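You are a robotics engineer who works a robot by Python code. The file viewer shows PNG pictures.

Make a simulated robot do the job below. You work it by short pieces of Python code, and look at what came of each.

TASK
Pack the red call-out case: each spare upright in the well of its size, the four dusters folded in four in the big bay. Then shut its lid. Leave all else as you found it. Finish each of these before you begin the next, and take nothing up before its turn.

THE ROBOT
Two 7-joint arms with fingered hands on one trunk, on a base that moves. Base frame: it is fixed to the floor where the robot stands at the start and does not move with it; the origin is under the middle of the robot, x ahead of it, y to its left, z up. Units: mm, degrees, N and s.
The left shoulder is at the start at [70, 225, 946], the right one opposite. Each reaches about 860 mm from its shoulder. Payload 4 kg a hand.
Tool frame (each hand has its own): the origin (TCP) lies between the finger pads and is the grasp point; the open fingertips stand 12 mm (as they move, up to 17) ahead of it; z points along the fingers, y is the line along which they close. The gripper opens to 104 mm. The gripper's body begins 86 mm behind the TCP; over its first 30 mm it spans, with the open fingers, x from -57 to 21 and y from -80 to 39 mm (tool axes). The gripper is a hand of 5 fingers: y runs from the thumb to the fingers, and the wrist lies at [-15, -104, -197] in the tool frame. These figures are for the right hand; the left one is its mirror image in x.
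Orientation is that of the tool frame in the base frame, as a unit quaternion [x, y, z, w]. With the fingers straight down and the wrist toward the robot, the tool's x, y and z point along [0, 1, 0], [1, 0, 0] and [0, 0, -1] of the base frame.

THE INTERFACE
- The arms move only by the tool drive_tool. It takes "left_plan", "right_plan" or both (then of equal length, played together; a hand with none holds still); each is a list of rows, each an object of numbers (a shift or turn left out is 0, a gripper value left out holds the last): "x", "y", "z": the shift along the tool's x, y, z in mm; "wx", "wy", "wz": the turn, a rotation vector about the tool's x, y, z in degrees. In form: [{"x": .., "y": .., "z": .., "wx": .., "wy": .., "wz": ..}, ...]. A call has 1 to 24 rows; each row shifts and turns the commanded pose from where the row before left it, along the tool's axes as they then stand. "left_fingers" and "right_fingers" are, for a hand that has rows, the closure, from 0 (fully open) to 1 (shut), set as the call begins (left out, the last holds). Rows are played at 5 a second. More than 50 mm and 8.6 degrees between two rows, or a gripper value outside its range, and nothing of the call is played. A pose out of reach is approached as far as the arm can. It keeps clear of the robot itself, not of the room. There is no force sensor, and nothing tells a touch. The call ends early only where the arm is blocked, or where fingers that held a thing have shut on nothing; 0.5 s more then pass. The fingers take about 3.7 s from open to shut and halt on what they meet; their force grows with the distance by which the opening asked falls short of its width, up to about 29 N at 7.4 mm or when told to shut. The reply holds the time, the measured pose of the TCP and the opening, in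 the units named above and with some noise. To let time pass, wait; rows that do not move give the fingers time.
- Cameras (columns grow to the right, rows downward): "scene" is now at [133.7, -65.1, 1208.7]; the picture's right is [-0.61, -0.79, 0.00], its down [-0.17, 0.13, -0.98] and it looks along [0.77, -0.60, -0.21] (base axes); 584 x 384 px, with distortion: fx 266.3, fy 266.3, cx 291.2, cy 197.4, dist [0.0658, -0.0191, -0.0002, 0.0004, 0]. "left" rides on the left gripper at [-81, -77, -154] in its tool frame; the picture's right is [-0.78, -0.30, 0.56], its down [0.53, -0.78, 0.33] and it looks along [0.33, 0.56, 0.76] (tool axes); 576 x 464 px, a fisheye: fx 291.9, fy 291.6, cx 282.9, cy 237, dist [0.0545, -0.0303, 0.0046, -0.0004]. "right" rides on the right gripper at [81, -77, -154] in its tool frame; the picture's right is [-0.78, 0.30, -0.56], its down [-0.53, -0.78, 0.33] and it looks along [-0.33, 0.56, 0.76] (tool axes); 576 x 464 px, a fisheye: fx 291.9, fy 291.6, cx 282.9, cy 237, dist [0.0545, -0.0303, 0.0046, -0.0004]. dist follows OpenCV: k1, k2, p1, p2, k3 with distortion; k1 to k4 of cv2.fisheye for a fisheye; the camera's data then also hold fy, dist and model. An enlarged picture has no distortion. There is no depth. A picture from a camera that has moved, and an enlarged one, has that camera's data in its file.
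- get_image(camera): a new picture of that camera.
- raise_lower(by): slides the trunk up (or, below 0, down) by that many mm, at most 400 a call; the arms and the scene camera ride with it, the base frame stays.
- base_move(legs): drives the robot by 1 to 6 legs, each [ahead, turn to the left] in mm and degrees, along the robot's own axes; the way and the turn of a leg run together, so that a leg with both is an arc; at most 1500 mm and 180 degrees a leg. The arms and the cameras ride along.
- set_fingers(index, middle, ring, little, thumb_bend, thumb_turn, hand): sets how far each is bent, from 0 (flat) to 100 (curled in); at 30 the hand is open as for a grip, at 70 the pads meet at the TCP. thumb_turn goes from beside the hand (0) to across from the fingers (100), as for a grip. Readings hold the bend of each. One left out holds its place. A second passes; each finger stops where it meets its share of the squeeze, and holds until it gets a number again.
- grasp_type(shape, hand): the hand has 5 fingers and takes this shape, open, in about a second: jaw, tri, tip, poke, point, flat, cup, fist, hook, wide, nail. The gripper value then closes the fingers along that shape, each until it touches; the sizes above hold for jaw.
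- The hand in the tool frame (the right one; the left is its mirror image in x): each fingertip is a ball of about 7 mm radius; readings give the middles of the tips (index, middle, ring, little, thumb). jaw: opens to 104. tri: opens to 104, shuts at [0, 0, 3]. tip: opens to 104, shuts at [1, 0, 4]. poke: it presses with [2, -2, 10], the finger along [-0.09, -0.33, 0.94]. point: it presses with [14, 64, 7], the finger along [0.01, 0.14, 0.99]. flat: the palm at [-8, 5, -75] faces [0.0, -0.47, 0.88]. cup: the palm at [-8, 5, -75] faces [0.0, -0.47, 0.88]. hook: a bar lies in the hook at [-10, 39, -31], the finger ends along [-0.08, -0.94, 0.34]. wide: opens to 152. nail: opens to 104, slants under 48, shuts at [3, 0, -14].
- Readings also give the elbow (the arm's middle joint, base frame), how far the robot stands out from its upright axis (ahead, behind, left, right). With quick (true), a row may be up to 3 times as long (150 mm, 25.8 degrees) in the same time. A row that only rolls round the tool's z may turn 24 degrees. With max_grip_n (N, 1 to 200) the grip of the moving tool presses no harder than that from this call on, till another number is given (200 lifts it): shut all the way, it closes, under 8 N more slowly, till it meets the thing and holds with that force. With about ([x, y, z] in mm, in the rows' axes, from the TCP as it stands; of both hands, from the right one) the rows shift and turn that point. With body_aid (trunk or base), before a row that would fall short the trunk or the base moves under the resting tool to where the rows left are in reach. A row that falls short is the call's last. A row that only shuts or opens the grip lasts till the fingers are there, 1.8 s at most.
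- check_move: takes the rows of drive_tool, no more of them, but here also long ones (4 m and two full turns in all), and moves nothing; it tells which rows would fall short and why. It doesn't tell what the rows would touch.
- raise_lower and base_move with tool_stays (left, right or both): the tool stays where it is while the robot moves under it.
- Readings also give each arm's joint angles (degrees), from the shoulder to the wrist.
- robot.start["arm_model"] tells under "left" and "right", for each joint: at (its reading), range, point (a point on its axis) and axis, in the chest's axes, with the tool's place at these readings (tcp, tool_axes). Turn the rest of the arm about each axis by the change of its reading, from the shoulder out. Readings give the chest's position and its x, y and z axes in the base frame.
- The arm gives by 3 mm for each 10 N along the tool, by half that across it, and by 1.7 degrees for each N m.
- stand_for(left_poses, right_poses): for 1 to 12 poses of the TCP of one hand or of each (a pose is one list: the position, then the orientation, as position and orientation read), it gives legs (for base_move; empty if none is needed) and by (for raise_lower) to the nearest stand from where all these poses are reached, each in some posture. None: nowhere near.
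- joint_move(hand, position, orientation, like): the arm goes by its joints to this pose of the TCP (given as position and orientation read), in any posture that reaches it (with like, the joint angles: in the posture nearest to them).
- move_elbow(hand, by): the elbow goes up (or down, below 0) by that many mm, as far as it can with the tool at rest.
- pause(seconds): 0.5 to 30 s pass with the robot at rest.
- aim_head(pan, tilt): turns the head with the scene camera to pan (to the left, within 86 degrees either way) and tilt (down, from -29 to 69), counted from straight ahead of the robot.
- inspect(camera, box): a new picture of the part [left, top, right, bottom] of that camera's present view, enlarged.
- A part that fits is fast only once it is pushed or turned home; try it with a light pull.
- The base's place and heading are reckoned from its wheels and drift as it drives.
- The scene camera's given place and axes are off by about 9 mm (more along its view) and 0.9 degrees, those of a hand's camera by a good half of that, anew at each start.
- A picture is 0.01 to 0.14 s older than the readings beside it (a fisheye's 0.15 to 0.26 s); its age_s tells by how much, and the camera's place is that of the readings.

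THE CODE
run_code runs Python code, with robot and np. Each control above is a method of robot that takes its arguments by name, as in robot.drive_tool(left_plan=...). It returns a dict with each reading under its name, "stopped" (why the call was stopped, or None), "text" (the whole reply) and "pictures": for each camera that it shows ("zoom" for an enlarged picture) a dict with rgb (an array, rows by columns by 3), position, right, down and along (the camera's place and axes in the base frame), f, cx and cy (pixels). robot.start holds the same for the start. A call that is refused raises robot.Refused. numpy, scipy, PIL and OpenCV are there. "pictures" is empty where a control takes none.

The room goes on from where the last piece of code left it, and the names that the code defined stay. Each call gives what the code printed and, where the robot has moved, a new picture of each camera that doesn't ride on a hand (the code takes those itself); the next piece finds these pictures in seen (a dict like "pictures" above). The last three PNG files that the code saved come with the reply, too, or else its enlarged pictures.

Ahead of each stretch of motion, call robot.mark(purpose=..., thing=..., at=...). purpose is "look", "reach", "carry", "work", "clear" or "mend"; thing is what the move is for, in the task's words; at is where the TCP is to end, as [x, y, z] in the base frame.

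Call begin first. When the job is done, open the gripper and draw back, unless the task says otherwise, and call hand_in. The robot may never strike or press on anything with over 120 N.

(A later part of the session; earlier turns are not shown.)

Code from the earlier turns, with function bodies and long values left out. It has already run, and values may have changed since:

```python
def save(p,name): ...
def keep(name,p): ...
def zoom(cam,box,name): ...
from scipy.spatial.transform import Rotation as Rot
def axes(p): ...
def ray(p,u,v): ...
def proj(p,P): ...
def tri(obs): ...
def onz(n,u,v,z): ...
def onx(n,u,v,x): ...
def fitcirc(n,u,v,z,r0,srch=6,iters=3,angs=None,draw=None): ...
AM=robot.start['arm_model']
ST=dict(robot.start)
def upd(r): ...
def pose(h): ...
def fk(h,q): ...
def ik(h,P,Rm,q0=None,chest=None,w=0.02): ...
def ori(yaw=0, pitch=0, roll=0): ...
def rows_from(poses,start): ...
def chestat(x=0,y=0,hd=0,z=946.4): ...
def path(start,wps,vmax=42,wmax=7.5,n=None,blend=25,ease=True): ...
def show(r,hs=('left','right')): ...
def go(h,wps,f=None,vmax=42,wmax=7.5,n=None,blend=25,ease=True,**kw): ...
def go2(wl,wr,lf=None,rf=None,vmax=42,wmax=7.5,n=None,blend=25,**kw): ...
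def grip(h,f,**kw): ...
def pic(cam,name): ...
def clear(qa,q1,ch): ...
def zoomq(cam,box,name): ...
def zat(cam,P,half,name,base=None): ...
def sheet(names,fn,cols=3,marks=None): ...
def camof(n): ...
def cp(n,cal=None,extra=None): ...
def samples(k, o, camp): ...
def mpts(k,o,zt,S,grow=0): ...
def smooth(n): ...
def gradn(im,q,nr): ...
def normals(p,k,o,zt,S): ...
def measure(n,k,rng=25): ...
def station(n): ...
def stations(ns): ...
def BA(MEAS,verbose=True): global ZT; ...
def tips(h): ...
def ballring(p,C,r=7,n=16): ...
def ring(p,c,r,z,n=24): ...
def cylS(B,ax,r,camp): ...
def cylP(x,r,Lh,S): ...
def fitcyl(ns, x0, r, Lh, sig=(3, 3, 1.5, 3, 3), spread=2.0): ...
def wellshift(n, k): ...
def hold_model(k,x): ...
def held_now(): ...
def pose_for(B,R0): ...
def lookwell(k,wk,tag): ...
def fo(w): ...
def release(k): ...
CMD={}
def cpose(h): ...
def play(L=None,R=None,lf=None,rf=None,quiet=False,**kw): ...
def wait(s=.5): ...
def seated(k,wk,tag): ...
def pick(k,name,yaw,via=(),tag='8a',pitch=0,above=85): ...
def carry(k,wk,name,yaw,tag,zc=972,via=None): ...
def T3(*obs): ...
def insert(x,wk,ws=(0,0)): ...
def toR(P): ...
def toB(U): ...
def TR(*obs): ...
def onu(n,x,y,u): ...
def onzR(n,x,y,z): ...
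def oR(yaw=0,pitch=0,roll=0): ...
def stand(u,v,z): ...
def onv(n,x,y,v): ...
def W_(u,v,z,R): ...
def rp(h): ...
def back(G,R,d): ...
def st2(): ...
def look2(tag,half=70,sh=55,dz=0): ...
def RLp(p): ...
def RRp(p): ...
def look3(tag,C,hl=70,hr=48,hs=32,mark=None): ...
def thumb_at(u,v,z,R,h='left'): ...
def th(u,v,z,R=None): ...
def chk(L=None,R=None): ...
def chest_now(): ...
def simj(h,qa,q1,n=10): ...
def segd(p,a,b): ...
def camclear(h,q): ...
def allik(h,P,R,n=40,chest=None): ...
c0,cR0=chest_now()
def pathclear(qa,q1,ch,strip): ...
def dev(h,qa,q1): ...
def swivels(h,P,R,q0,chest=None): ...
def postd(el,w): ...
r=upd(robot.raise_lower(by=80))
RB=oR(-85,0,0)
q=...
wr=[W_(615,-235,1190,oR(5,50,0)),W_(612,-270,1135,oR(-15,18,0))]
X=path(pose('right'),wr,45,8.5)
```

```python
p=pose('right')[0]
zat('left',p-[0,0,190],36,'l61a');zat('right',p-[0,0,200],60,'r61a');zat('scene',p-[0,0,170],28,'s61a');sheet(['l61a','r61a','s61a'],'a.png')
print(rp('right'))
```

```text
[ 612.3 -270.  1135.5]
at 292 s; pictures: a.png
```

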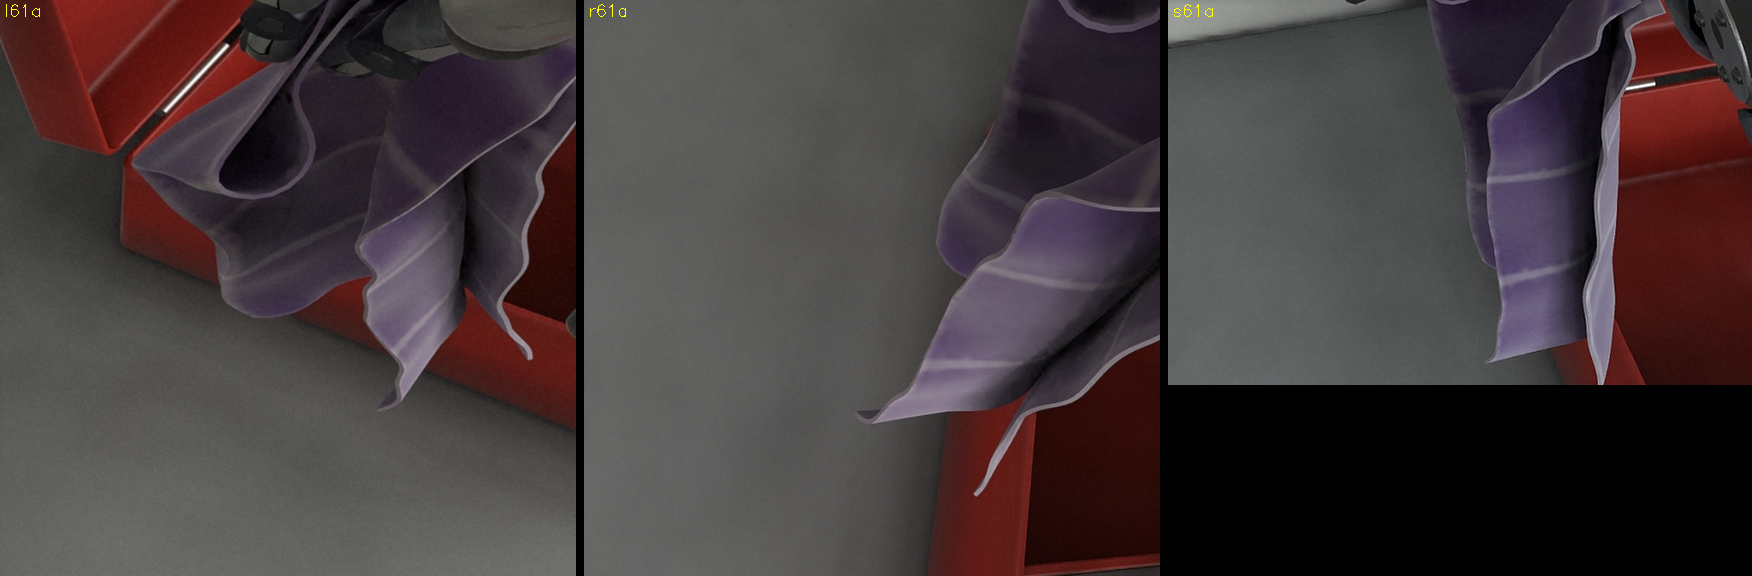

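```python
st2()
look2('x0')
```

```text
left [ 610.2   39.8 1380.2] w 37.4 [[-9.8, 24.8, 3.0], [9.0, 24.7, 3.8], [0.1, -26.2, 2.4]]
right [ 612.3 -270.  1135.5] w 0.0 [[9.4, 2.5, 3.7], [-6.8, 3.1, 6.2], [0.7, -11.8, 3.8]]
at 292 s; pictures: a.png
```

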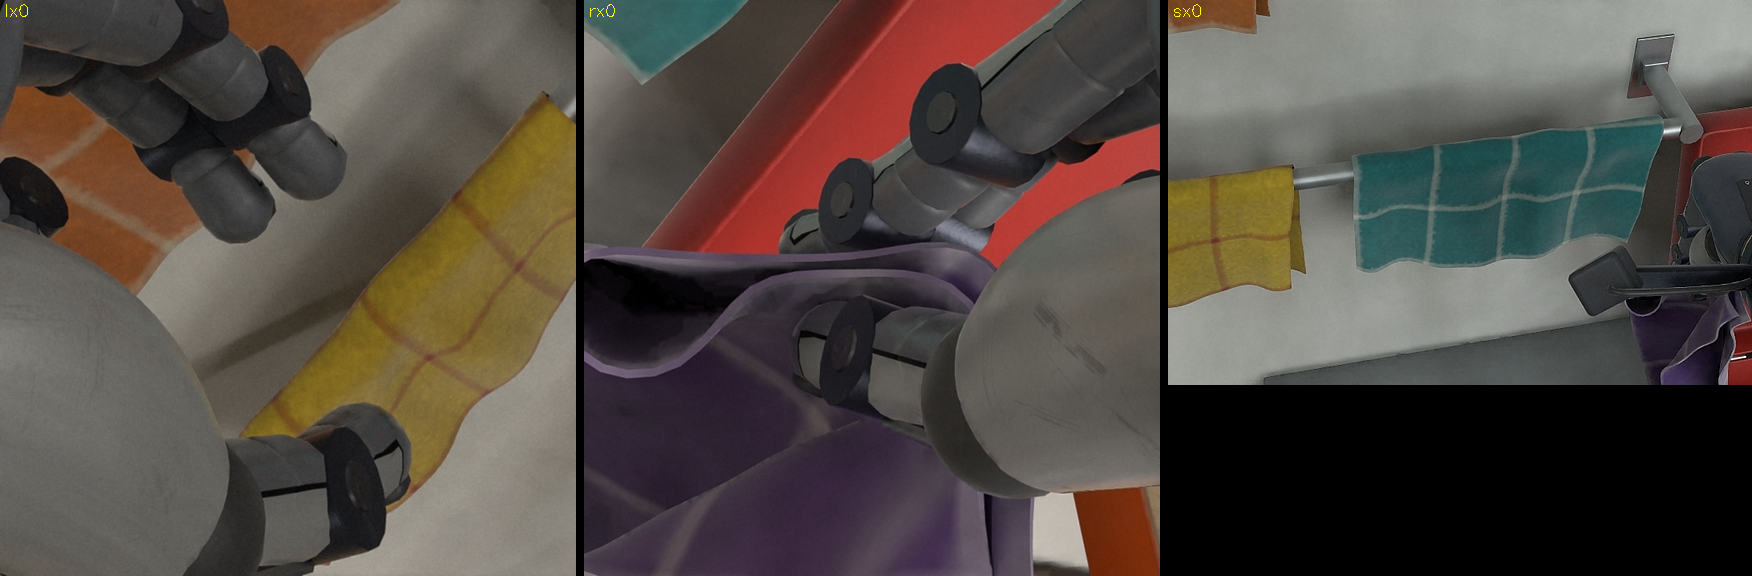

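```python
pic('scene','s0');pic('left','l0');pic('right','r0')
sheet(['s0','l0','r0'],'a.png',3)
print(ST.keys())
print(robot.start['arm_model']['right'])
```

```text
dict_keys(['stopped', 'text', 't', 'left_position', 'left_orientation', 'left_grip_width', 'left_shape', 'left_bend', 'left_fingertips', 'left_joint angles', 'left_elbow', 'right_position', 'right_orientation', 'right_grip_width', 'right_shape', 'right_bend', 'right_fingertips', 'right_joint angles', 'right_elbow', 'trunk travel left (down, up)', 'robot x, y, heading', 'stands out', 'chest position', 'chest axes', 'head pan, tilt', 'pictures', 'arm_model', 'taken', "left joints allow a turn about the tool's z of", "right joints allow a turn about the tool's z of"])
{'at': [9.83, 124.48, 35.17, 78.24, 119.29, -98.62, 8.87], 'range': [[-66.0, 170.0], [-23.0, 147.0], [-147.0, 147.0], [2.0, 144.0], [-164.0, 164.0], [-115.0, 115.0], [-172.0, 172.0]], 'point': [[69.9, -154.8, 0.1], [69.9, -224.8, 0.1], [60.3, -306.4, 55.4], [52.4, -490.3, 196.4], [116.0, -492.7, 275.1], [261.3, -460.8, 424.4], [294.4, -460.8, 380.5]], 'axis': [[0.0, -1.0, 0.0002], [-0.9853, 0.0, -0.1708], [-0.0967, -0.8242, 0.558], [-0.6827, 0.4629, 0.5654], [0.6894, 0.1514, 0.7084], [0.1227, -0.9882, 0.0919], [0.6025, 0.0006, -0.7981]], 'slides': [False, False, False, False, False, False, False], 'tcp': [365.9, -445.6, 227.3], 'tool_axes': [[0.0004, 1.0, 0.0011], [1.0, -0.0004, 0.0008], [0.0008, 0.0011, -1.0]]}
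at 292 s; pictures: l0.png, r0.png, a.png
```

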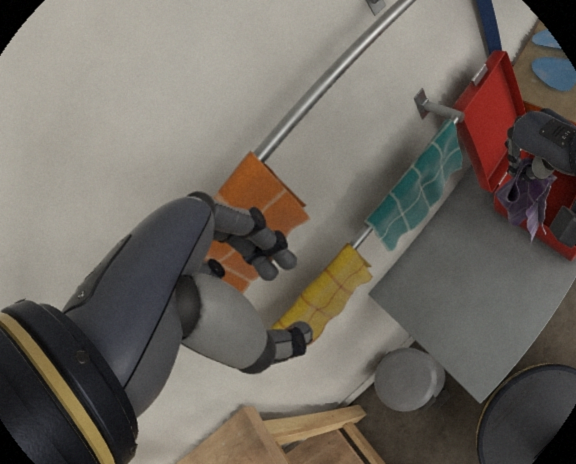

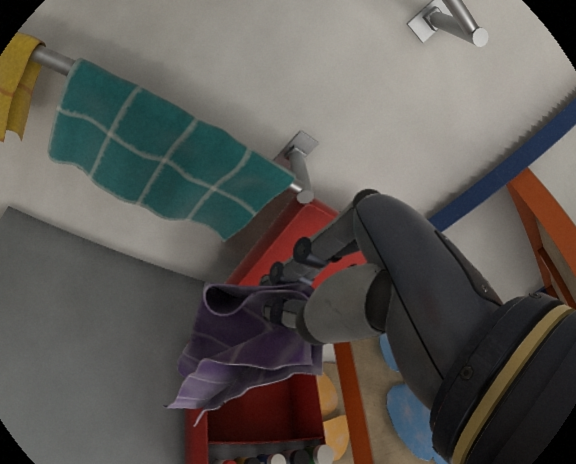

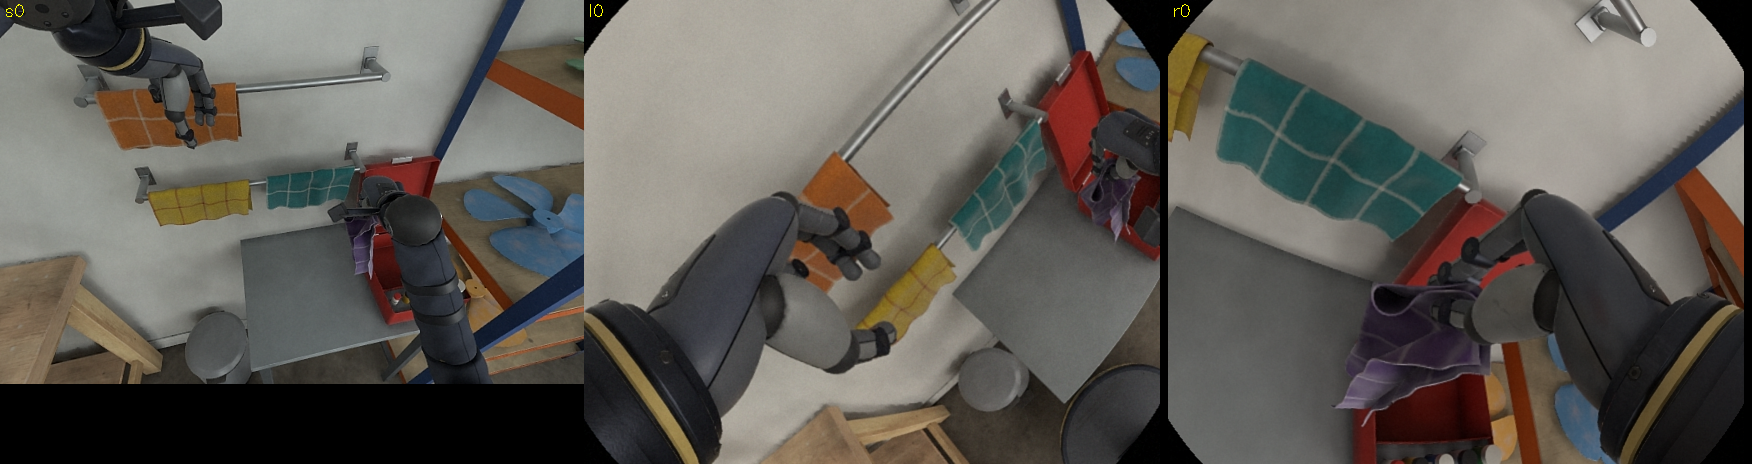

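```python
C=toB([612,-270,1020])
look3('h',C,hl=48,hr=130,hs=52)
for n in ['lh','rh','sh']:
    print(n, toR(np.array(cp(n)['position'])).round() if isinstance(cp(n),dict) else cp(n))
```

```text
lh [ 497.   -9. 1530.]
rh [ 515. -155. 1260.]
sh [ 243.  -22. 1586.]
at 292 s; pictures: a.png
```

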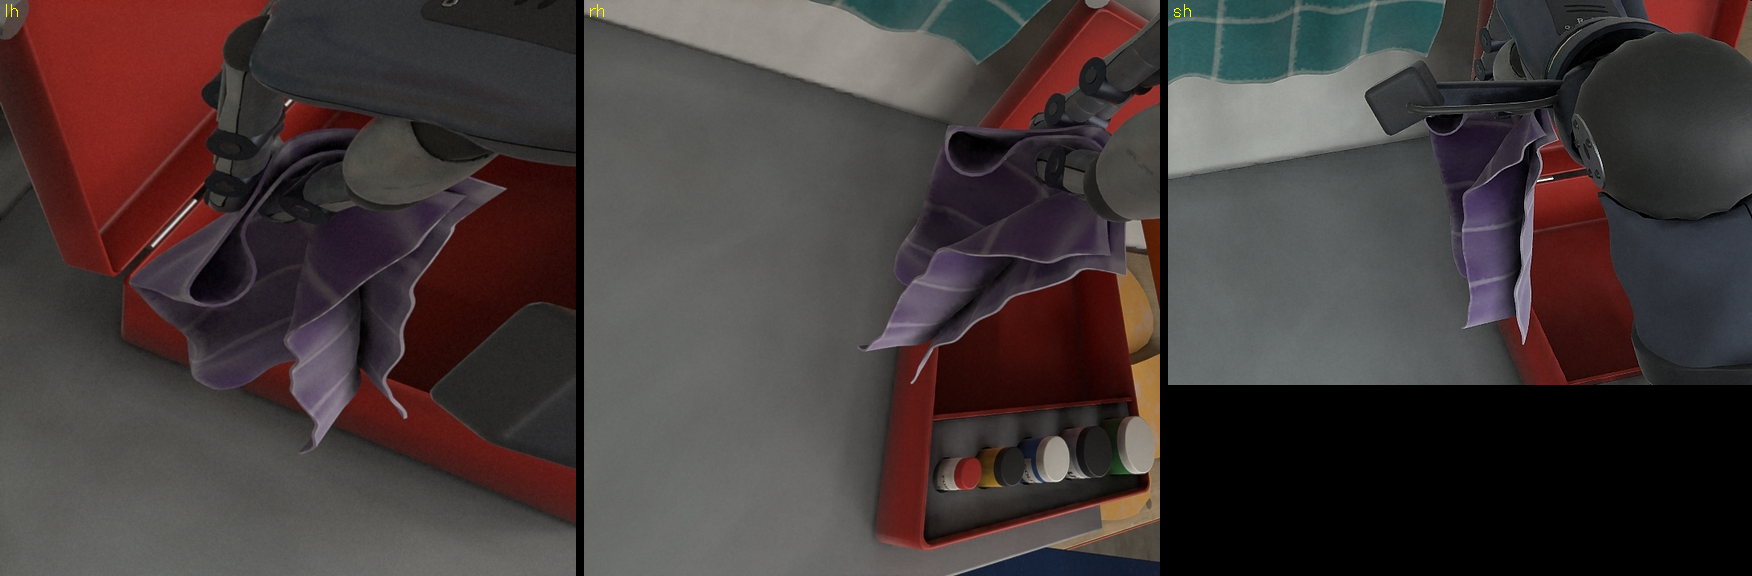

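```python
print('inner',TR(('lh',305,451),('rh',276,348),('sh',295,327)))
print('outer',TR(('lh',405,416),('rh',329,382),('sh',355,342)))
print('tube',TR(('lh',215,385),('rh',318,274)))
print('top tube',TR(('lh',215,302),('rh',380,170),('sh',277,133)))
print('top hem corner',TR(('lh',505,188),('rh',540,270)))
print(ST['right_elbow'],toR(np.array(ST['right_elbow'])),ST['trunk travel left (down, up)'])
q=np.array(ST['right_joint angles'])
for (u,v,z,y,p) in [(612,-270,1135,-15,18),(612,-240,1100,30,5),(612,-210,1070,75,-5),(612,-185,1040,120,-10),(612,-100,950,110,-15),(612,-20,870,95,-25),(612,56,815,90,-30)]:
    q,e,el,wr=ik('right',toB([u,v,z]),oR(y,p),q)
    print((u,v,z,y,p),q.round(),round(e,1),toR(el).round(),toR(wr).round())
```

```text
inner (array([ 565.2, -262.9,  923.1]), [0.4, 0.4, 0.2])
outer (array([ 546.6, -302.5,  919.5]), [0.4, 0.5, 0.1])
tube (array([ 628.6, -307.1,  859.6]), [1.2, 1.2])
top tube (array([ 599.7, -230.2, 1110.6]), [3.1, 1.7, 1.5])
top hem corner (array([ 552. , -272.1, 1154.2]), [1.2, 1.2])
[290.0, -267.0, 1064.0] [ 250.02 -304.76 1064.  ] [-871.0, 69.0]
(612, -270, 1135, -15, 18) [ 11.  13.  -4. 133.  -6. -90.  21.] 0.0 [ 250. -304. 1063.] [ 453. -243. 1290.]
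(612, -240, 1100, 30, 5) [ 17.  20.   2. 118.  39. -93. -14.] 0.0 [ 280. -348. 1086.] [ 515. -314. 1287.]
(612, -210, 1070, 75, -5) [  30.   21.   -9.   98.   57. -105.  -49.] 0.0 [ 341. -351. 1118.] [ 604. -298. 1276.]
(612, -185, 1040, 120, -10) [  39.   19.  -24.   84.   62. -114.  -86.] 0.0 [ 385. -335. 1145.] [ 659. -237. 1252.]
(612, -100, 950, 110, -15) [ 34.  10. -32.  78.  48. -99. -77.] 0.0 [ 370. -281. 1117.] [ 643. -142. 1167.]
(612, -20, 870, 95, -25) [ 35.  -3. -40.  60.  30. -83. -60.] 0.0 [ 372. -204. 1115.] [ 628.  -30. 1093.]
(612, 56, 815, 90, -30) [ 48. -23. -45.  14.  28. -61. -57.] 0.2 [ 403.  -91. 1187.] [ 627.   64. 1038.]
at 292 s; pictures: none, as the robot has not moved
```

```python
for p in [(192,368),(200,382),(222,389),(245,380),(270,370),(292,362),(358,390),(335,415),(305,451),(365,375),(385,392),(405,416)]:
    print('l',p,onzR('lh',*p,918).round())
for p in [(312,265),(316,278),(326,284),(276,348),(310,343),(345,335),(329,382),(340,355),(355,335)]:
    print('r',p,onzR('rh',*p,918).round())
for p in [(283,255),(288,272),(296,278),(295,327),(320,322),(345,315),(355,342),(348,325)]:
    print('s',p,onzR('sh',*p,918).round())
```

```text
l (192, 368) [ 631. -284.  918.]
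l (200, 382) [ 623. -278.  918.]
l (222, 389) [ 613. -279.  918.]
l (245, 380) [ 608. -289.  918.]
l (270, 370) [ 602. -300.  918.]
l (292, 362) [ 598. -309.  918.]
l (358, 390) [ 568. -307.  918.]
l (335, 415) [ 567. -290.  918.]
l (305, 451) [ 565. -265.  918.]
l (365, 375) [ 570. -316.  918.]
l (385, 392) [ 559. -311.  918.]
l (405, 416) [ 546. -303.  918.]
r (312, 265) [ 619. -280.  918.]
r (316, 278) [ 610. -285.  918.]
r (326, 284) [ 606. -293.  918.]
r (276, 348) [ 566. -265.  918.]
r (310, 343) [ 569. -287.  918.]
r (345, 335) [ 574. -312.  918.]
r (329, 382) [ 547. -304.  918.]
r (340, 355) [ 562. -310.  918.]
r (355, 335) [ 574. -320.  918.]
s (283, 255) [ 628. -278.  918.]
s (288, 272) [ 613. -276.  918.]
s (296, 278) [ 606. -280.  918.]
s (295, 327) [ 568. -265.  918.]
s (320, 322) [ 568. -284.  918.]
s (345, 315) [ 569. -305.  918.]
s (355, 342) [ 547. -303.  918.]
s (348, 325) [ 561. -304.  918.]
at 292 s; pictures: none, as the robot has not moved
```

```python
import linecache
ks=[k for k in linecache.cache if k.startswith('<')]
print(len(ks),ks[:3],ks[-3:], go.__code__.co_filename)
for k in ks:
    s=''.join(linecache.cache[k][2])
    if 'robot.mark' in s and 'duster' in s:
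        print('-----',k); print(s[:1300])
```

```text
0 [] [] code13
at 292 s; pictures: none, as the robot has not moved
```

```python
ks=[k for k in linecache.cache if k.startswith('code')]
ks.sort(key=lambda k:int(k[4:]))
print(len(ks))
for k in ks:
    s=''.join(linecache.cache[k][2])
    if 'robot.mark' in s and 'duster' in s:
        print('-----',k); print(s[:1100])
```

```text
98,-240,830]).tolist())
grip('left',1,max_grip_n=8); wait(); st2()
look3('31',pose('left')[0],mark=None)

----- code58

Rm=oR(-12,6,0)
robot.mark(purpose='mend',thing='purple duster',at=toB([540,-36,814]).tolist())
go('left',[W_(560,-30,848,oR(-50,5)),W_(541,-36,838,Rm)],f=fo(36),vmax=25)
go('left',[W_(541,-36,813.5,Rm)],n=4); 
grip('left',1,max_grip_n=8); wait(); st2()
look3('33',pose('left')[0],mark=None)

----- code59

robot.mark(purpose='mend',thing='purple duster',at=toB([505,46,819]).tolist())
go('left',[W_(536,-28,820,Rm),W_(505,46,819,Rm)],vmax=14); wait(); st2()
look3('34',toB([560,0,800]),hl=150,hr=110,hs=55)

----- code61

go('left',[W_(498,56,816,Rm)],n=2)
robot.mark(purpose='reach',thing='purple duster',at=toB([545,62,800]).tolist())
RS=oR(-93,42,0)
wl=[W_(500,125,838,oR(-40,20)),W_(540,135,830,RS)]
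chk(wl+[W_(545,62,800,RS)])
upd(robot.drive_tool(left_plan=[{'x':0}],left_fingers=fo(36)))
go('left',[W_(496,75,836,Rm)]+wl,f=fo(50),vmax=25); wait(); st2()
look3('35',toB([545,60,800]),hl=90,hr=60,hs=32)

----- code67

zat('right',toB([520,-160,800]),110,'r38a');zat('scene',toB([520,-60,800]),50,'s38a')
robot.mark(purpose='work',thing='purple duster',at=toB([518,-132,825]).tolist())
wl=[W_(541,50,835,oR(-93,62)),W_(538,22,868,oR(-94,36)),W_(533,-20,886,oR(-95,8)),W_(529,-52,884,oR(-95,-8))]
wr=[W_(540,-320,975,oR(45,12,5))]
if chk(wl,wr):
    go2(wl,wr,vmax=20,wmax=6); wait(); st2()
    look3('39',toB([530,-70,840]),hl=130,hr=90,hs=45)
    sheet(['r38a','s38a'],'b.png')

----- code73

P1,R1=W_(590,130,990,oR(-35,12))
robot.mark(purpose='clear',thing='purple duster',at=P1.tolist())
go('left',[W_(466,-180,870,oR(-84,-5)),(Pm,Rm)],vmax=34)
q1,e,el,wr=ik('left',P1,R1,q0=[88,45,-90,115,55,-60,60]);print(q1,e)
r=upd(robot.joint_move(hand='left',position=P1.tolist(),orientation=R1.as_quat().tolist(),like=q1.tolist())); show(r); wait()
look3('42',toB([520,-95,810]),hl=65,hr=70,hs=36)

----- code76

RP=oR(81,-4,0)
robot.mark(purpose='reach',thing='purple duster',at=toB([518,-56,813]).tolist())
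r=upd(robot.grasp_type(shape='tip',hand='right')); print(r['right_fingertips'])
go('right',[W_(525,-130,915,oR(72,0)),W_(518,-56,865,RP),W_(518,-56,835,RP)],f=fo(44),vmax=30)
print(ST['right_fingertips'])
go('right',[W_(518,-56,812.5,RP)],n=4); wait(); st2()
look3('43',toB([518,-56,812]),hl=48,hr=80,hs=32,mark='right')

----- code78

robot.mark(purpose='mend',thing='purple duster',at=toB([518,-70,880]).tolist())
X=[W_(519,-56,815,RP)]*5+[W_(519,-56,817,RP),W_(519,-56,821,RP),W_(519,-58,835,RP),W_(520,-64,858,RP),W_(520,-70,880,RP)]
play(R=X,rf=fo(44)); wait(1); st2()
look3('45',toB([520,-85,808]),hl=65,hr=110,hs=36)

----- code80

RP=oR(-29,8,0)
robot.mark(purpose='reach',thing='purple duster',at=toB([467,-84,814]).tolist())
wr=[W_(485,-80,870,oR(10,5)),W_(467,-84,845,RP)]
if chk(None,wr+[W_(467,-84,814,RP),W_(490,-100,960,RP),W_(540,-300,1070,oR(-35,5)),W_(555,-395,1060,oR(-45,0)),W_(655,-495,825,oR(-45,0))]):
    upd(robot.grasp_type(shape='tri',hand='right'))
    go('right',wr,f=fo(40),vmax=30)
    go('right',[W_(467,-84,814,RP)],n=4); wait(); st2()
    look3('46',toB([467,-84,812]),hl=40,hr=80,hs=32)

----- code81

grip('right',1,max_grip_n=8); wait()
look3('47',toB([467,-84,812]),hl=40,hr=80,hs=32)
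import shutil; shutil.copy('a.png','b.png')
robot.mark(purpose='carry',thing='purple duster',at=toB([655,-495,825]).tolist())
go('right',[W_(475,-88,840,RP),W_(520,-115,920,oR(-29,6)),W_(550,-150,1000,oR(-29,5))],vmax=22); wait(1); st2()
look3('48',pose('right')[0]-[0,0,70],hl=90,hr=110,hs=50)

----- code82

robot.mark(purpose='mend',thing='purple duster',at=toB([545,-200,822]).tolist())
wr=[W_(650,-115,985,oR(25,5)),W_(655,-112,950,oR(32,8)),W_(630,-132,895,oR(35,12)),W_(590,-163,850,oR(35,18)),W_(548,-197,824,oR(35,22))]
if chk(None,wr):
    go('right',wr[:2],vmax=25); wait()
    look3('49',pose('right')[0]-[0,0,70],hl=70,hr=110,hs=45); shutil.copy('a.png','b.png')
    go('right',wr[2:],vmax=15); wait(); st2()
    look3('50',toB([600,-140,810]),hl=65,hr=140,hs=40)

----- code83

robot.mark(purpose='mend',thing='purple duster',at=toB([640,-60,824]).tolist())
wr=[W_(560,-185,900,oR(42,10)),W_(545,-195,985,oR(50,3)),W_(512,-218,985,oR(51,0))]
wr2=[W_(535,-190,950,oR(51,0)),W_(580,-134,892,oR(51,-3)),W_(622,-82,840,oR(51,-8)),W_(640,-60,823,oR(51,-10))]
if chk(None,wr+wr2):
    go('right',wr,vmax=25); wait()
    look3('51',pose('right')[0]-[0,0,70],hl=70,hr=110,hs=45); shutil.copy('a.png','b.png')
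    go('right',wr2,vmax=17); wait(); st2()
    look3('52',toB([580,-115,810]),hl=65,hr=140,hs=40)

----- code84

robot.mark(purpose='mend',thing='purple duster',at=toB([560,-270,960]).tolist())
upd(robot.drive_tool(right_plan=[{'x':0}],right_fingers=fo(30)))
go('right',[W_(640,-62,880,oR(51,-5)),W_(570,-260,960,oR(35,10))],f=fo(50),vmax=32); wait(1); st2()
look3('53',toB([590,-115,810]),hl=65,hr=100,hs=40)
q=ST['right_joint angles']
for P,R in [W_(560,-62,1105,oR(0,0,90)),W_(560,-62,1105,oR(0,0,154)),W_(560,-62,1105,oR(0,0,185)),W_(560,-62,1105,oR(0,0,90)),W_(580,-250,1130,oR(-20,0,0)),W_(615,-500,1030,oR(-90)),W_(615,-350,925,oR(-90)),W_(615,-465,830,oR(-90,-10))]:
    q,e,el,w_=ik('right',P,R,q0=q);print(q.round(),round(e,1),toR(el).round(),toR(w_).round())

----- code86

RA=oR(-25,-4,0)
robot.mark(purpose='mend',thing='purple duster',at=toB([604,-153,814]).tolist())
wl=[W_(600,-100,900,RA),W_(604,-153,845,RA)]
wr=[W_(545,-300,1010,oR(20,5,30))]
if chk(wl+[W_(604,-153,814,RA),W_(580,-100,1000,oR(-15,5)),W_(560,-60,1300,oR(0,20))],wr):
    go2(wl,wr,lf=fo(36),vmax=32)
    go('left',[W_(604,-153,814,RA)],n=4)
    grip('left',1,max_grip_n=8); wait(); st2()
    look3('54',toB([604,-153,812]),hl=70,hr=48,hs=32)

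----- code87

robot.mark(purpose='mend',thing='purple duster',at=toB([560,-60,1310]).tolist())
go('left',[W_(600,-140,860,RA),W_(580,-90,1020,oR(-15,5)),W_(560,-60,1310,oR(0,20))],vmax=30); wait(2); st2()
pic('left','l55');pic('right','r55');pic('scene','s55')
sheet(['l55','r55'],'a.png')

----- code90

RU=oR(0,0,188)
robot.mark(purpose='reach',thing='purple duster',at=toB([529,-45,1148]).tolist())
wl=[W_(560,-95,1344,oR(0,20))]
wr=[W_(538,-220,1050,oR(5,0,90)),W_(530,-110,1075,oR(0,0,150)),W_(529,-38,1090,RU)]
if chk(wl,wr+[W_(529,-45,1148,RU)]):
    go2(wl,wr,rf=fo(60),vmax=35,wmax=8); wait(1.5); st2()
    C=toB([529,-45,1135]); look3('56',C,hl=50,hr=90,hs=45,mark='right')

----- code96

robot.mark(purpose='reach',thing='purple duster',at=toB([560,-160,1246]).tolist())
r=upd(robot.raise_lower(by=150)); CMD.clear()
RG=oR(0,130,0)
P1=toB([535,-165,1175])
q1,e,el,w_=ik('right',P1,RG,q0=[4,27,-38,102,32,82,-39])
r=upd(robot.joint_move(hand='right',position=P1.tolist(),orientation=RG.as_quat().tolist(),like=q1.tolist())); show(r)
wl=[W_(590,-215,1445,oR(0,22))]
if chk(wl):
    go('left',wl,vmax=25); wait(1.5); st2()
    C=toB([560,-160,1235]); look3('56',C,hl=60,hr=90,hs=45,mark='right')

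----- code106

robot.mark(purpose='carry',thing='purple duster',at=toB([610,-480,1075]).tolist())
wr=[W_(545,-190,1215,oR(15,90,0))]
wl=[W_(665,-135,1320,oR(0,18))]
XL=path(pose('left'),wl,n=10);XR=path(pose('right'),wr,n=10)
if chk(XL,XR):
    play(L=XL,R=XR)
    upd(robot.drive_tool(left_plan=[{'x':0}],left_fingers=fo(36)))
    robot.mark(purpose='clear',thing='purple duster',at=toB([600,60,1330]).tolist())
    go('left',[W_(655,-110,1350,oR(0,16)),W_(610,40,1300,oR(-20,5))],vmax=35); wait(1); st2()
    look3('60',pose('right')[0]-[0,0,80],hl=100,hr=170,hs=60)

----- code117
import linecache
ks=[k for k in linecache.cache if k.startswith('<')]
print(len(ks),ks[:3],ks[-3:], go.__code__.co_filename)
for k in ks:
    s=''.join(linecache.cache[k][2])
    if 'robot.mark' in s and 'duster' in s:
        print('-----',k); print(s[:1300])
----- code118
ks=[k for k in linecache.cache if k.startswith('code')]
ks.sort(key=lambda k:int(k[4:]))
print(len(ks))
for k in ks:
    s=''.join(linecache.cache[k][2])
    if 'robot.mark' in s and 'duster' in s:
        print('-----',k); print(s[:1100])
at 292 s; pictures: none, as the robot has not moved
```

```python
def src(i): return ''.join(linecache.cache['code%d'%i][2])
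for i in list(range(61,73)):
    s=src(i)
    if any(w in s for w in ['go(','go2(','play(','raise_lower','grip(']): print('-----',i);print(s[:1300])
```

```text
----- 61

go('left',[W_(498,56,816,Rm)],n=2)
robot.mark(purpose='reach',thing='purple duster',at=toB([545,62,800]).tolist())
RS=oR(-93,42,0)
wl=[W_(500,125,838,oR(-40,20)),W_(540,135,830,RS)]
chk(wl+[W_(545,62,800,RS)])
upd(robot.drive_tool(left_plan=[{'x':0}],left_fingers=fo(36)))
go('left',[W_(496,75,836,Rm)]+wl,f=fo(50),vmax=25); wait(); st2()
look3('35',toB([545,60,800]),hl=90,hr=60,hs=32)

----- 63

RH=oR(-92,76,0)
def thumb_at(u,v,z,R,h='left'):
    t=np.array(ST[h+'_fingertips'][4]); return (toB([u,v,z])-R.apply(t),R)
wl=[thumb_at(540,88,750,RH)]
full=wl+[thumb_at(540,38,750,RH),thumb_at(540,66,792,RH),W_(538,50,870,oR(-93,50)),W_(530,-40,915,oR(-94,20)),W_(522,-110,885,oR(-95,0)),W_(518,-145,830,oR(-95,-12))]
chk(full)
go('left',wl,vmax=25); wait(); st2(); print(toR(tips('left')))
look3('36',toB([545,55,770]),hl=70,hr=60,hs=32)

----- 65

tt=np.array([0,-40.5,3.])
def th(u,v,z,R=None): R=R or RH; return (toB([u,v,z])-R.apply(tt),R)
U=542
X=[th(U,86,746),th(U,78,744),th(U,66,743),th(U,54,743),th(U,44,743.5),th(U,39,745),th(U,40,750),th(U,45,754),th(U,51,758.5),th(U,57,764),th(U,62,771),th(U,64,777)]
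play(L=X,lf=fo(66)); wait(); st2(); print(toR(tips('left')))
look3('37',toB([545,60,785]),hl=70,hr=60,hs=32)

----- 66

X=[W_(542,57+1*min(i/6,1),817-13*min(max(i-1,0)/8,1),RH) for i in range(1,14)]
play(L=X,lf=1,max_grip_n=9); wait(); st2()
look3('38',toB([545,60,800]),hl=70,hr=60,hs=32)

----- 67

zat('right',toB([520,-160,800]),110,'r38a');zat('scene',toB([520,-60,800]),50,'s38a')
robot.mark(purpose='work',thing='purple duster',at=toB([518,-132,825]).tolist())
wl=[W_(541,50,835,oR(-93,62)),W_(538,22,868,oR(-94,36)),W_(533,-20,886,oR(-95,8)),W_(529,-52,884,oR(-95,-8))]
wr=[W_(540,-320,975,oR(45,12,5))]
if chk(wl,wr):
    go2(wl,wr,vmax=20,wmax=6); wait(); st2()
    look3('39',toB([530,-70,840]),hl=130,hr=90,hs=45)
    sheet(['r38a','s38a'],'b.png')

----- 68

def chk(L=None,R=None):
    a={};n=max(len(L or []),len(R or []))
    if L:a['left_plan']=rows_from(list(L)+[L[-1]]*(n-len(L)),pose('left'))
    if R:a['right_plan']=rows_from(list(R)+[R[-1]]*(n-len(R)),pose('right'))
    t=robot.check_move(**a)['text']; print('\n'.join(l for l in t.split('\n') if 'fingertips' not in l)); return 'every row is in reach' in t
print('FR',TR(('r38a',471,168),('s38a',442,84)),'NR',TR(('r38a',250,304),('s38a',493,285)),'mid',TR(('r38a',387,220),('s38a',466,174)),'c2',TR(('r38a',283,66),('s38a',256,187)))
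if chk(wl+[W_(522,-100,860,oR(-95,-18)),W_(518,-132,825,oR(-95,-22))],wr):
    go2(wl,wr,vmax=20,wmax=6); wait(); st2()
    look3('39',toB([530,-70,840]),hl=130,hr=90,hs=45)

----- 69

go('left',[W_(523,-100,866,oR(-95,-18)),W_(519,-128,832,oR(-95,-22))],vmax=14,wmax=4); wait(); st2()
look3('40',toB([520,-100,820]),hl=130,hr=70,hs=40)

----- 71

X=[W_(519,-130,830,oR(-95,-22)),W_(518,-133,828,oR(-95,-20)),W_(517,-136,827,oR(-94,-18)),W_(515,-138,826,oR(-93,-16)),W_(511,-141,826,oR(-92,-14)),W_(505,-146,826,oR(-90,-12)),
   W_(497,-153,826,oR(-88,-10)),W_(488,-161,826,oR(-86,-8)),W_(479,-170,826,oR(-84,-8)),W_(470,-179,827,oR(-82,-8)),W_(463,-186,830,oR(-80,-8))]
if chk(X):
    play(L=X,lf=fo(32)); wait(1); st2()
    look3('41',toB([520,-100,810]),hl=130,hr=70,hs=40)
at 292 s; pictures: none, as the robot has not moved
```

```python
c,cR=chest_now(); print(toR(c))
def seq(h,pts,q=None,dz=0):
    c,cR=chest_now(); q=np.array(ST[h+'_joint angles'] if q is None else q)
    for p in pts:
        if len(p)==2: P,R=p
        else: P,R=W_(p[0],p[1],p[2],oR(*p[3:]))
        q,e,el,wr=ik(h,P,R,q,chest=(c+[0,0,dz],cR))
        print(toR(P).round(),'q',q.round(),'e',round(e,1),'el',toR(el).round(),'wr',toR(wr).round())
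    return q
print('right')
q=seq('right',[(600,-100,1130,-15,12),(590,90,1110,-15,5)])
q=seq('right',[(590,90,960,-15,5),(590,0,930,-30,0),(590,-60,885,-55,-10),(590,-105,840,-75,-20),(590,-136,820,-85,-28)],q,-150)
print('left')
q=seq('left',[(590,200,1280,-35,15),(580,300,1130,-60,35)])
q=seq('left',[(580,300,980,-60,35),(590,200,850,-85,60),(590,80,783,-92,76)],q,-150)
chk([W_(590,200,1280,oR(-35,15)),W_(580,300,1130,oR(-60,35))],[W_(600,-100,1130,oR(-15,12)),W_(590,90,1110,oR(-15,5))])
```

```text
[ 101.7    -7.83 1376.4 ]
right
[ 600. -100. 1130.] q [  18.   -5.  -29.  124.  -29. -103.   29.] e 0.0 el [ 288. -195. 1069.] wr [ 458.  -77. 1301.]
[ 590.   90. 1110.] q [  26.  -23.  -45.   96.  -35. -106.   48.] e 0.0 el [ 314.  -91. 1114.] wr [ 469.  107. 1297.]
[590.  90. 960.] q [  26.  -23.  -45.   96.  -35. -106.   48.] e 0.0 el [314. -91. 964.] wr [ 469.  107. 1147.]
[590.  -0. 930.] q [  22.  -17.  -37.  103.  -37. -111.   51.] e 0.0 el [ 301. -123.  943.] wr [ 492.   39. 1127.]
[590. -60. 885.] q [  20.  -18.  -24.   99.  -39. -115.   63.] e 0.0 el [ 293. -121.  940.] wr [ 538.  -12. 1097.]
[ 590. -105.  840.] q [  18.  -19.   -9.   97.  -35. -114.   74.] e 0.0 el [ 286. -121.  937.] wr [ 568.  -79. 1061.]
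[ 590. -136.  820.] q [  17.  -19.    1.   97.  -30. -112.   78.] e 0.0 el [ 284. -126.  935.] wr [ 575. -138. 1043.]
left
[ 590.  200. 1280.] q [102.  75. -89. 127.  81. -49.  24.] e 0.0 el [ 273.  531. 1398.] wr [ 474.  299. 1443.]
[ 580.  300. 1130.] q [ 28.  83. -49. 101. 164. -41. -98.] e 0.1 el [ 208.  543. 1336.] wr [ 494.  479. 1232.]
[580. 300. 980.] q [ 28.  83. -48. 101. 164. -41. -98.] e 0.0 el [ 208.  543. 1186.] wr [ 494.  479. 1082.]
[590. 200. 850.] q [  32.   42.  -54.   53.  162.  -85. -120.] e 0.0 el [ 319.  427. 1018.] wr [585. 423. 858.]
[590.  80. 783.] q [  39.   10.  -55.    7.  160. -107. -133.] e 17.6 el [389. 259. 981.] wr [593. 298. 750.]
every row is in reach
at 292 s; pictures: scene
```

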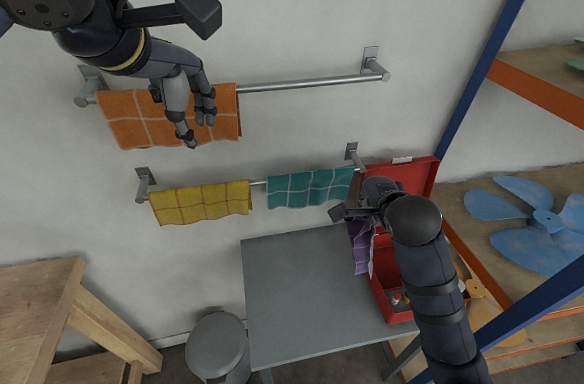

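```python
pts=[(565,-100,1090,-15,8),(560,85,1010,-15,0),(560,70,960,-15,0),(560,0,930,-30,-5),(560,-60,885,-52,-15),(560,-105,840,-72,-27),(560,-136,820,-82,-35)]
for dz in (0,-80):
    print(dz); seq('right',pts,dz=dz)
print('left')
q=seq('left',[(580,150,1300,-25,8),(560,250,1200,-35,10)])
WR=[W_(p[0],p[1],p[2],oR(*p[3:])) for p in pts]
chk([W_(580,150,1300,oR(-25,8)),W_(560,260,1200,oR(-35,10))],WR)
```

```text
0
[ 565. -100. 1090.] q [  10.   -4.  -31.  127.  -29. -102.   31.] e 0.0 el [ 246. -202. 1056.] wr [ 435.  -81. 1271.]
[ 560.   85. 1010.] q [ 12. -21. -43.  94. -38. -95.  50.] e 0.0 el [ 250. -100. 1084.] wr [ 455.   98. 1207.]
[560.  70. 960.] q [  9. -17. -42.  91. -37. -88.  53.] e 0.0 el [ 237. -122. 1072.] wr [ 455.   83. 1157.]
[560.  -0. 930.] q [  7. -15. -34.  93. -37. -91.  59.] e 0.0 el [ 226. -138. 1064.] wr [ 477.   30. 1136.]
[560. -60. 885.] q [  7. -16. -20.  89. -33. -93.  69.] e 0.0 el [ 229. -138. 1065.] wr [ 517.  -30. 1102.]
[ 560. -105.  840.] q [  8. -15.  -4.  84. -24. -91.  78.] e 0.0 el [ 236. -143. 1065.] wr [ 545. -106. 1063.]
[ 560. -136.  820.] q [  9. -14.   5.  82. -16. -89.  79.] e 0.0 el [ 239. -155. 1062.] wr [ 549. -165. 1041.]
-80
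[ 565. -100. 1090.] q [  21.  -11.  -28.  130.  -33. -115.   21.] e 0.0 el [ 303. -163. 1001.] wr [ 435.  -81. 1271.]
[ 560.   85. 1010.] q [  21.  -23.  -45.   99.  -35. -108.   46.] e 0.0 el [ 291.  -91. 1023.] wr [ 455.   98. 1207.]
[560.  70. 960.] q [  16.  -18.  -45.   99.  -34. -102.   49.] e 0.0 el [ 272. -116. 1004.] wr [ 455.   83. 1157.]
[560.  -0. 930.] q [  13.  -15.  -37.  102.  -35. -105.   54.] e 0.0 el [ 257. -135.  992.] wr [ 477.   30. 1136.]
[560. -60. 885.] q [  11.  -16.  -22.   99.  -33. -107.   65.] e 0.0 el [ 248. -136.  990.] wr [ 517.  -30. 1102.]
[ 560. -105.  840.] q [  10.  -17.   -6.   96.  -26. -105.   74.] e 0.0 el [ 244. -135.  989.] wr [ 545. -106. 1063.]
[ 560. -136.  820.] q [  10.  -16.    4.   95.  -19. -103.   76.] e 0.0 el [ 244. -142.  987.] wr [ 549. -165. 1041.]
left
[ 580.  150. 1300.] q [107.  61. -87. 129.  75. -67.  48.] e 0.0 el [ 340.  497. 1428.] wr [ 468.  219. 1481.]
[ 560.  250. 1200.] q [ 96.  85. -96. 129.  80. -43.  14.] e 0.0 el [ 221.  544. 1379.] wr [ 456.  341. 1376.]
every row is in reach
at 292 s; pictures: scene
```

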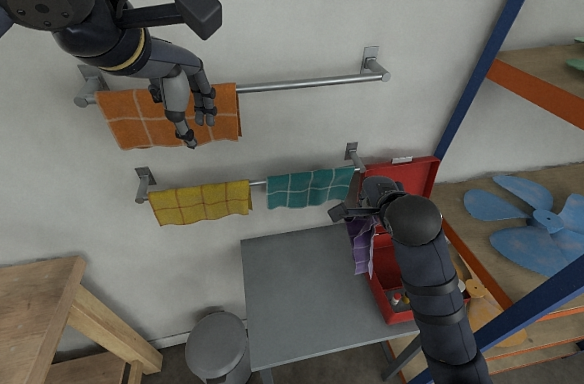

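```python
def WP(pts): return [W_(p[0],p[1],p[2],oR(*p[3:])) for p in pts]
a=WP([(585,-100,1095,-15,12),(570,70,1050,-15,8),(570,108,1020,-15,6),(570,100,962,-15,4),(570,62,955,-16,2)])
b=WP([(568,0,928,-30,-5),(564,-60,883,-52,-15),(560,-105,840,-72,-27),(560,-130,822,-82,-35)])
robot.mark(purpose='mend',thing='purple duster',at=toB([560,-130,822]).tolist())
if chk(None,a+b):
    go('right',a,vmax=28); wait(0.5); st2()
    look3('70',toB([560,50,850]),hl=70,hr=150,hs=50)
```

```text
every row is in reach
right [555.3, 140.5, 955.7] w 0.0 q [42.2, 2.3, -79.6, 90.4, 2.7, -98.5, 91.6] el [424.0, -169.0, 1134.0]
left [ 609.9   40.3 1380.2] w 37.4 [[-9.8, 24.8, 3.0], [9.0, 24.7, 3.8], [0.1, -26.2, 2.4]]
right [569.5  62.1 955.7] w 0.0 [[9.6, 0.5, 4.8], [-6.8, 3.1, 6.2], [0.5, -12.4, 4.6]]
at 297 s; pictures: scene, a.png
```

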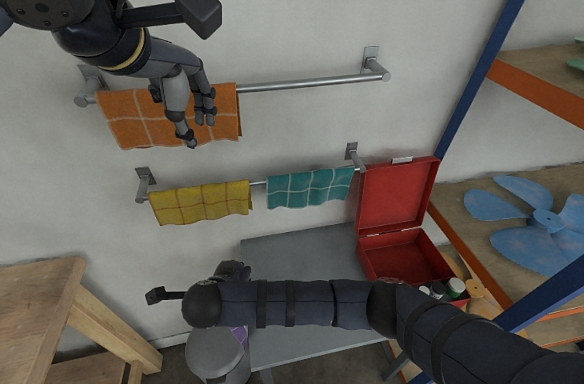

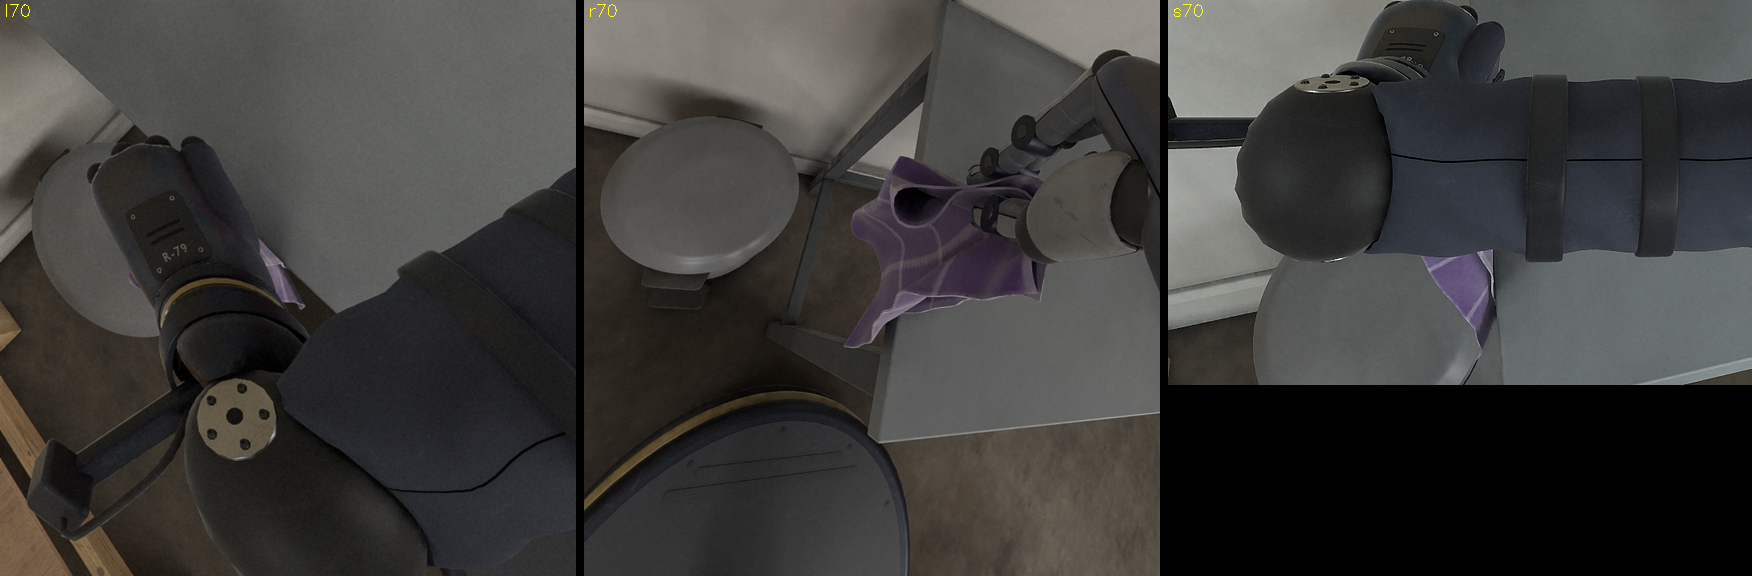

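```python
b=WP([(568,0,930,-30,-5),(564,-55,888,-52,-15),(560,-98,845,-72,-27),(560,-120,826,-82,-35)])
if chk(None,b):
    go('right',b,vmax=18,wmax=6); wait(0.5); st2()
    look3('71',toB([555,-30,800]),hl=70,hr=170,hs=55)
```

```text
every row is in reach
right [570.8, -41.0, 825.6] w 0.0 q [20.1, 18.4, -41.9, 82.6, 25.3, -87.7, 118.4] el [336.0, -280.0, 1083.0]
left [ 609.8   40.  1380.3] w 37.4 [[-9.8, 24.8, 3.0], [9.0, 24.7, 3.8], [0.1, -26.2, 2.4]]
right [ 559.2 -120.   825.7] w 0.0 [[9.6, 0.5, 4.8], [-6.8, 3.1, 6.2], [0.1, -11.2, 3.7]]
at 302 s; pictures: scene, a.png
```

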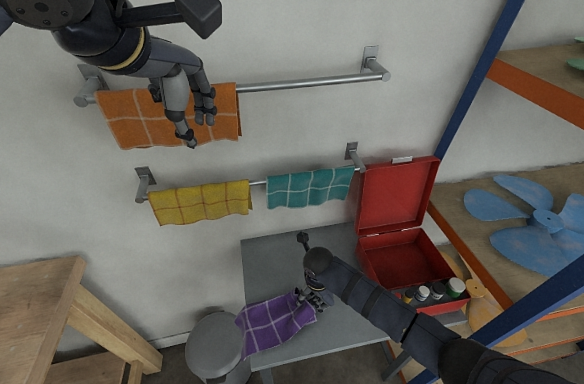

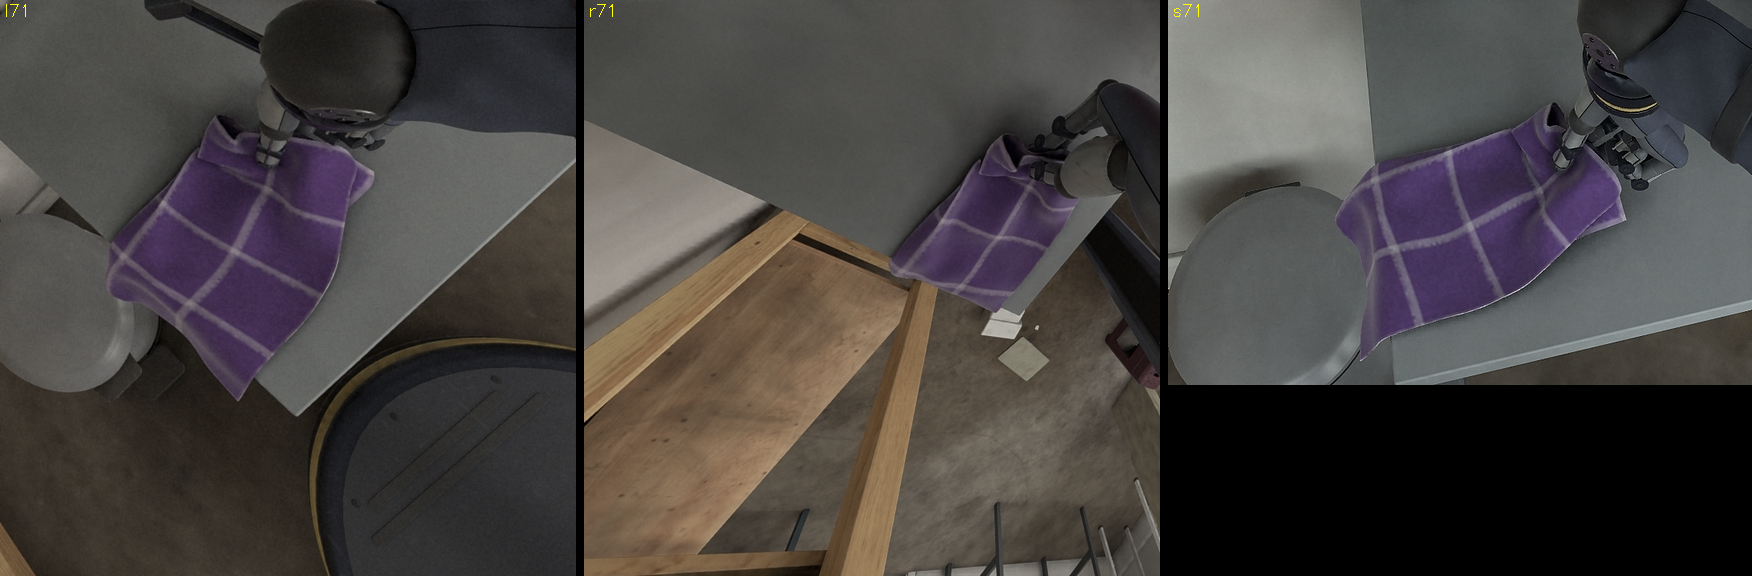

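```python
print('hem corner',TR(('l71',238,400),('s71',194,359)))
print('mid tail',TR(('l71',180,326),('s71',205,260)))
print('crease at edge',onzR('l71',110,238,800),onzR('s71',205,165,800))
print('hem at edge',onzR('l71',262,372,799),onzR('s71',222,335,799))
print('cross',TR(('l71',190,305),('s71',221,249)),TR(('l71',238,249),('s71',304,230)),TR(('l71',268,192),('s71',372,194)))
print('right hem corner',TR(('l71',374,176),('s71',458,220)), 'crease corner',TR(('l71',215,117),('s71',384,104)),TR(('l71',198,157),('s71',344,130)))
zat('left',toB([560,-120,810]),36,'la');zat('right',toB([560,-120,810]),60,'ra');zat('scene',toB([560,-120,810]),24,'sa');sheet(['la','ra','sa'],'a.png',3)
```

```text
hem corner (array([461.7,  66.3, 776.5]), [0.4, 0.4])
mid tail (array([519.2,  50.9, 807.2]), [1.8, 1.8])
crease at edge [599.8  38.5 800. ] [596.5  43.5 800. ]
hem at edge [465.1  34.1 799. ] [467.2  42.  799. ]
cross (array([524.4,  34.7, 808.4]), [1.5, 1.5]) (array([529.3, -30.3, 797.6]), [1.1, 1.1]) (array([542.1, -86.6, 807.4]), [0.5, 0.5])
right hem corner (array([ 503. , -145.7,  822.7]), [1.4, 1.4]) crease corner (array([ 603.5, -110.3,  831.7]), [0.1, 0.1]) (array([593. , -73.4, 821. ]), [0.5, 0.5])
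at 302 s; pictures: a.png
```

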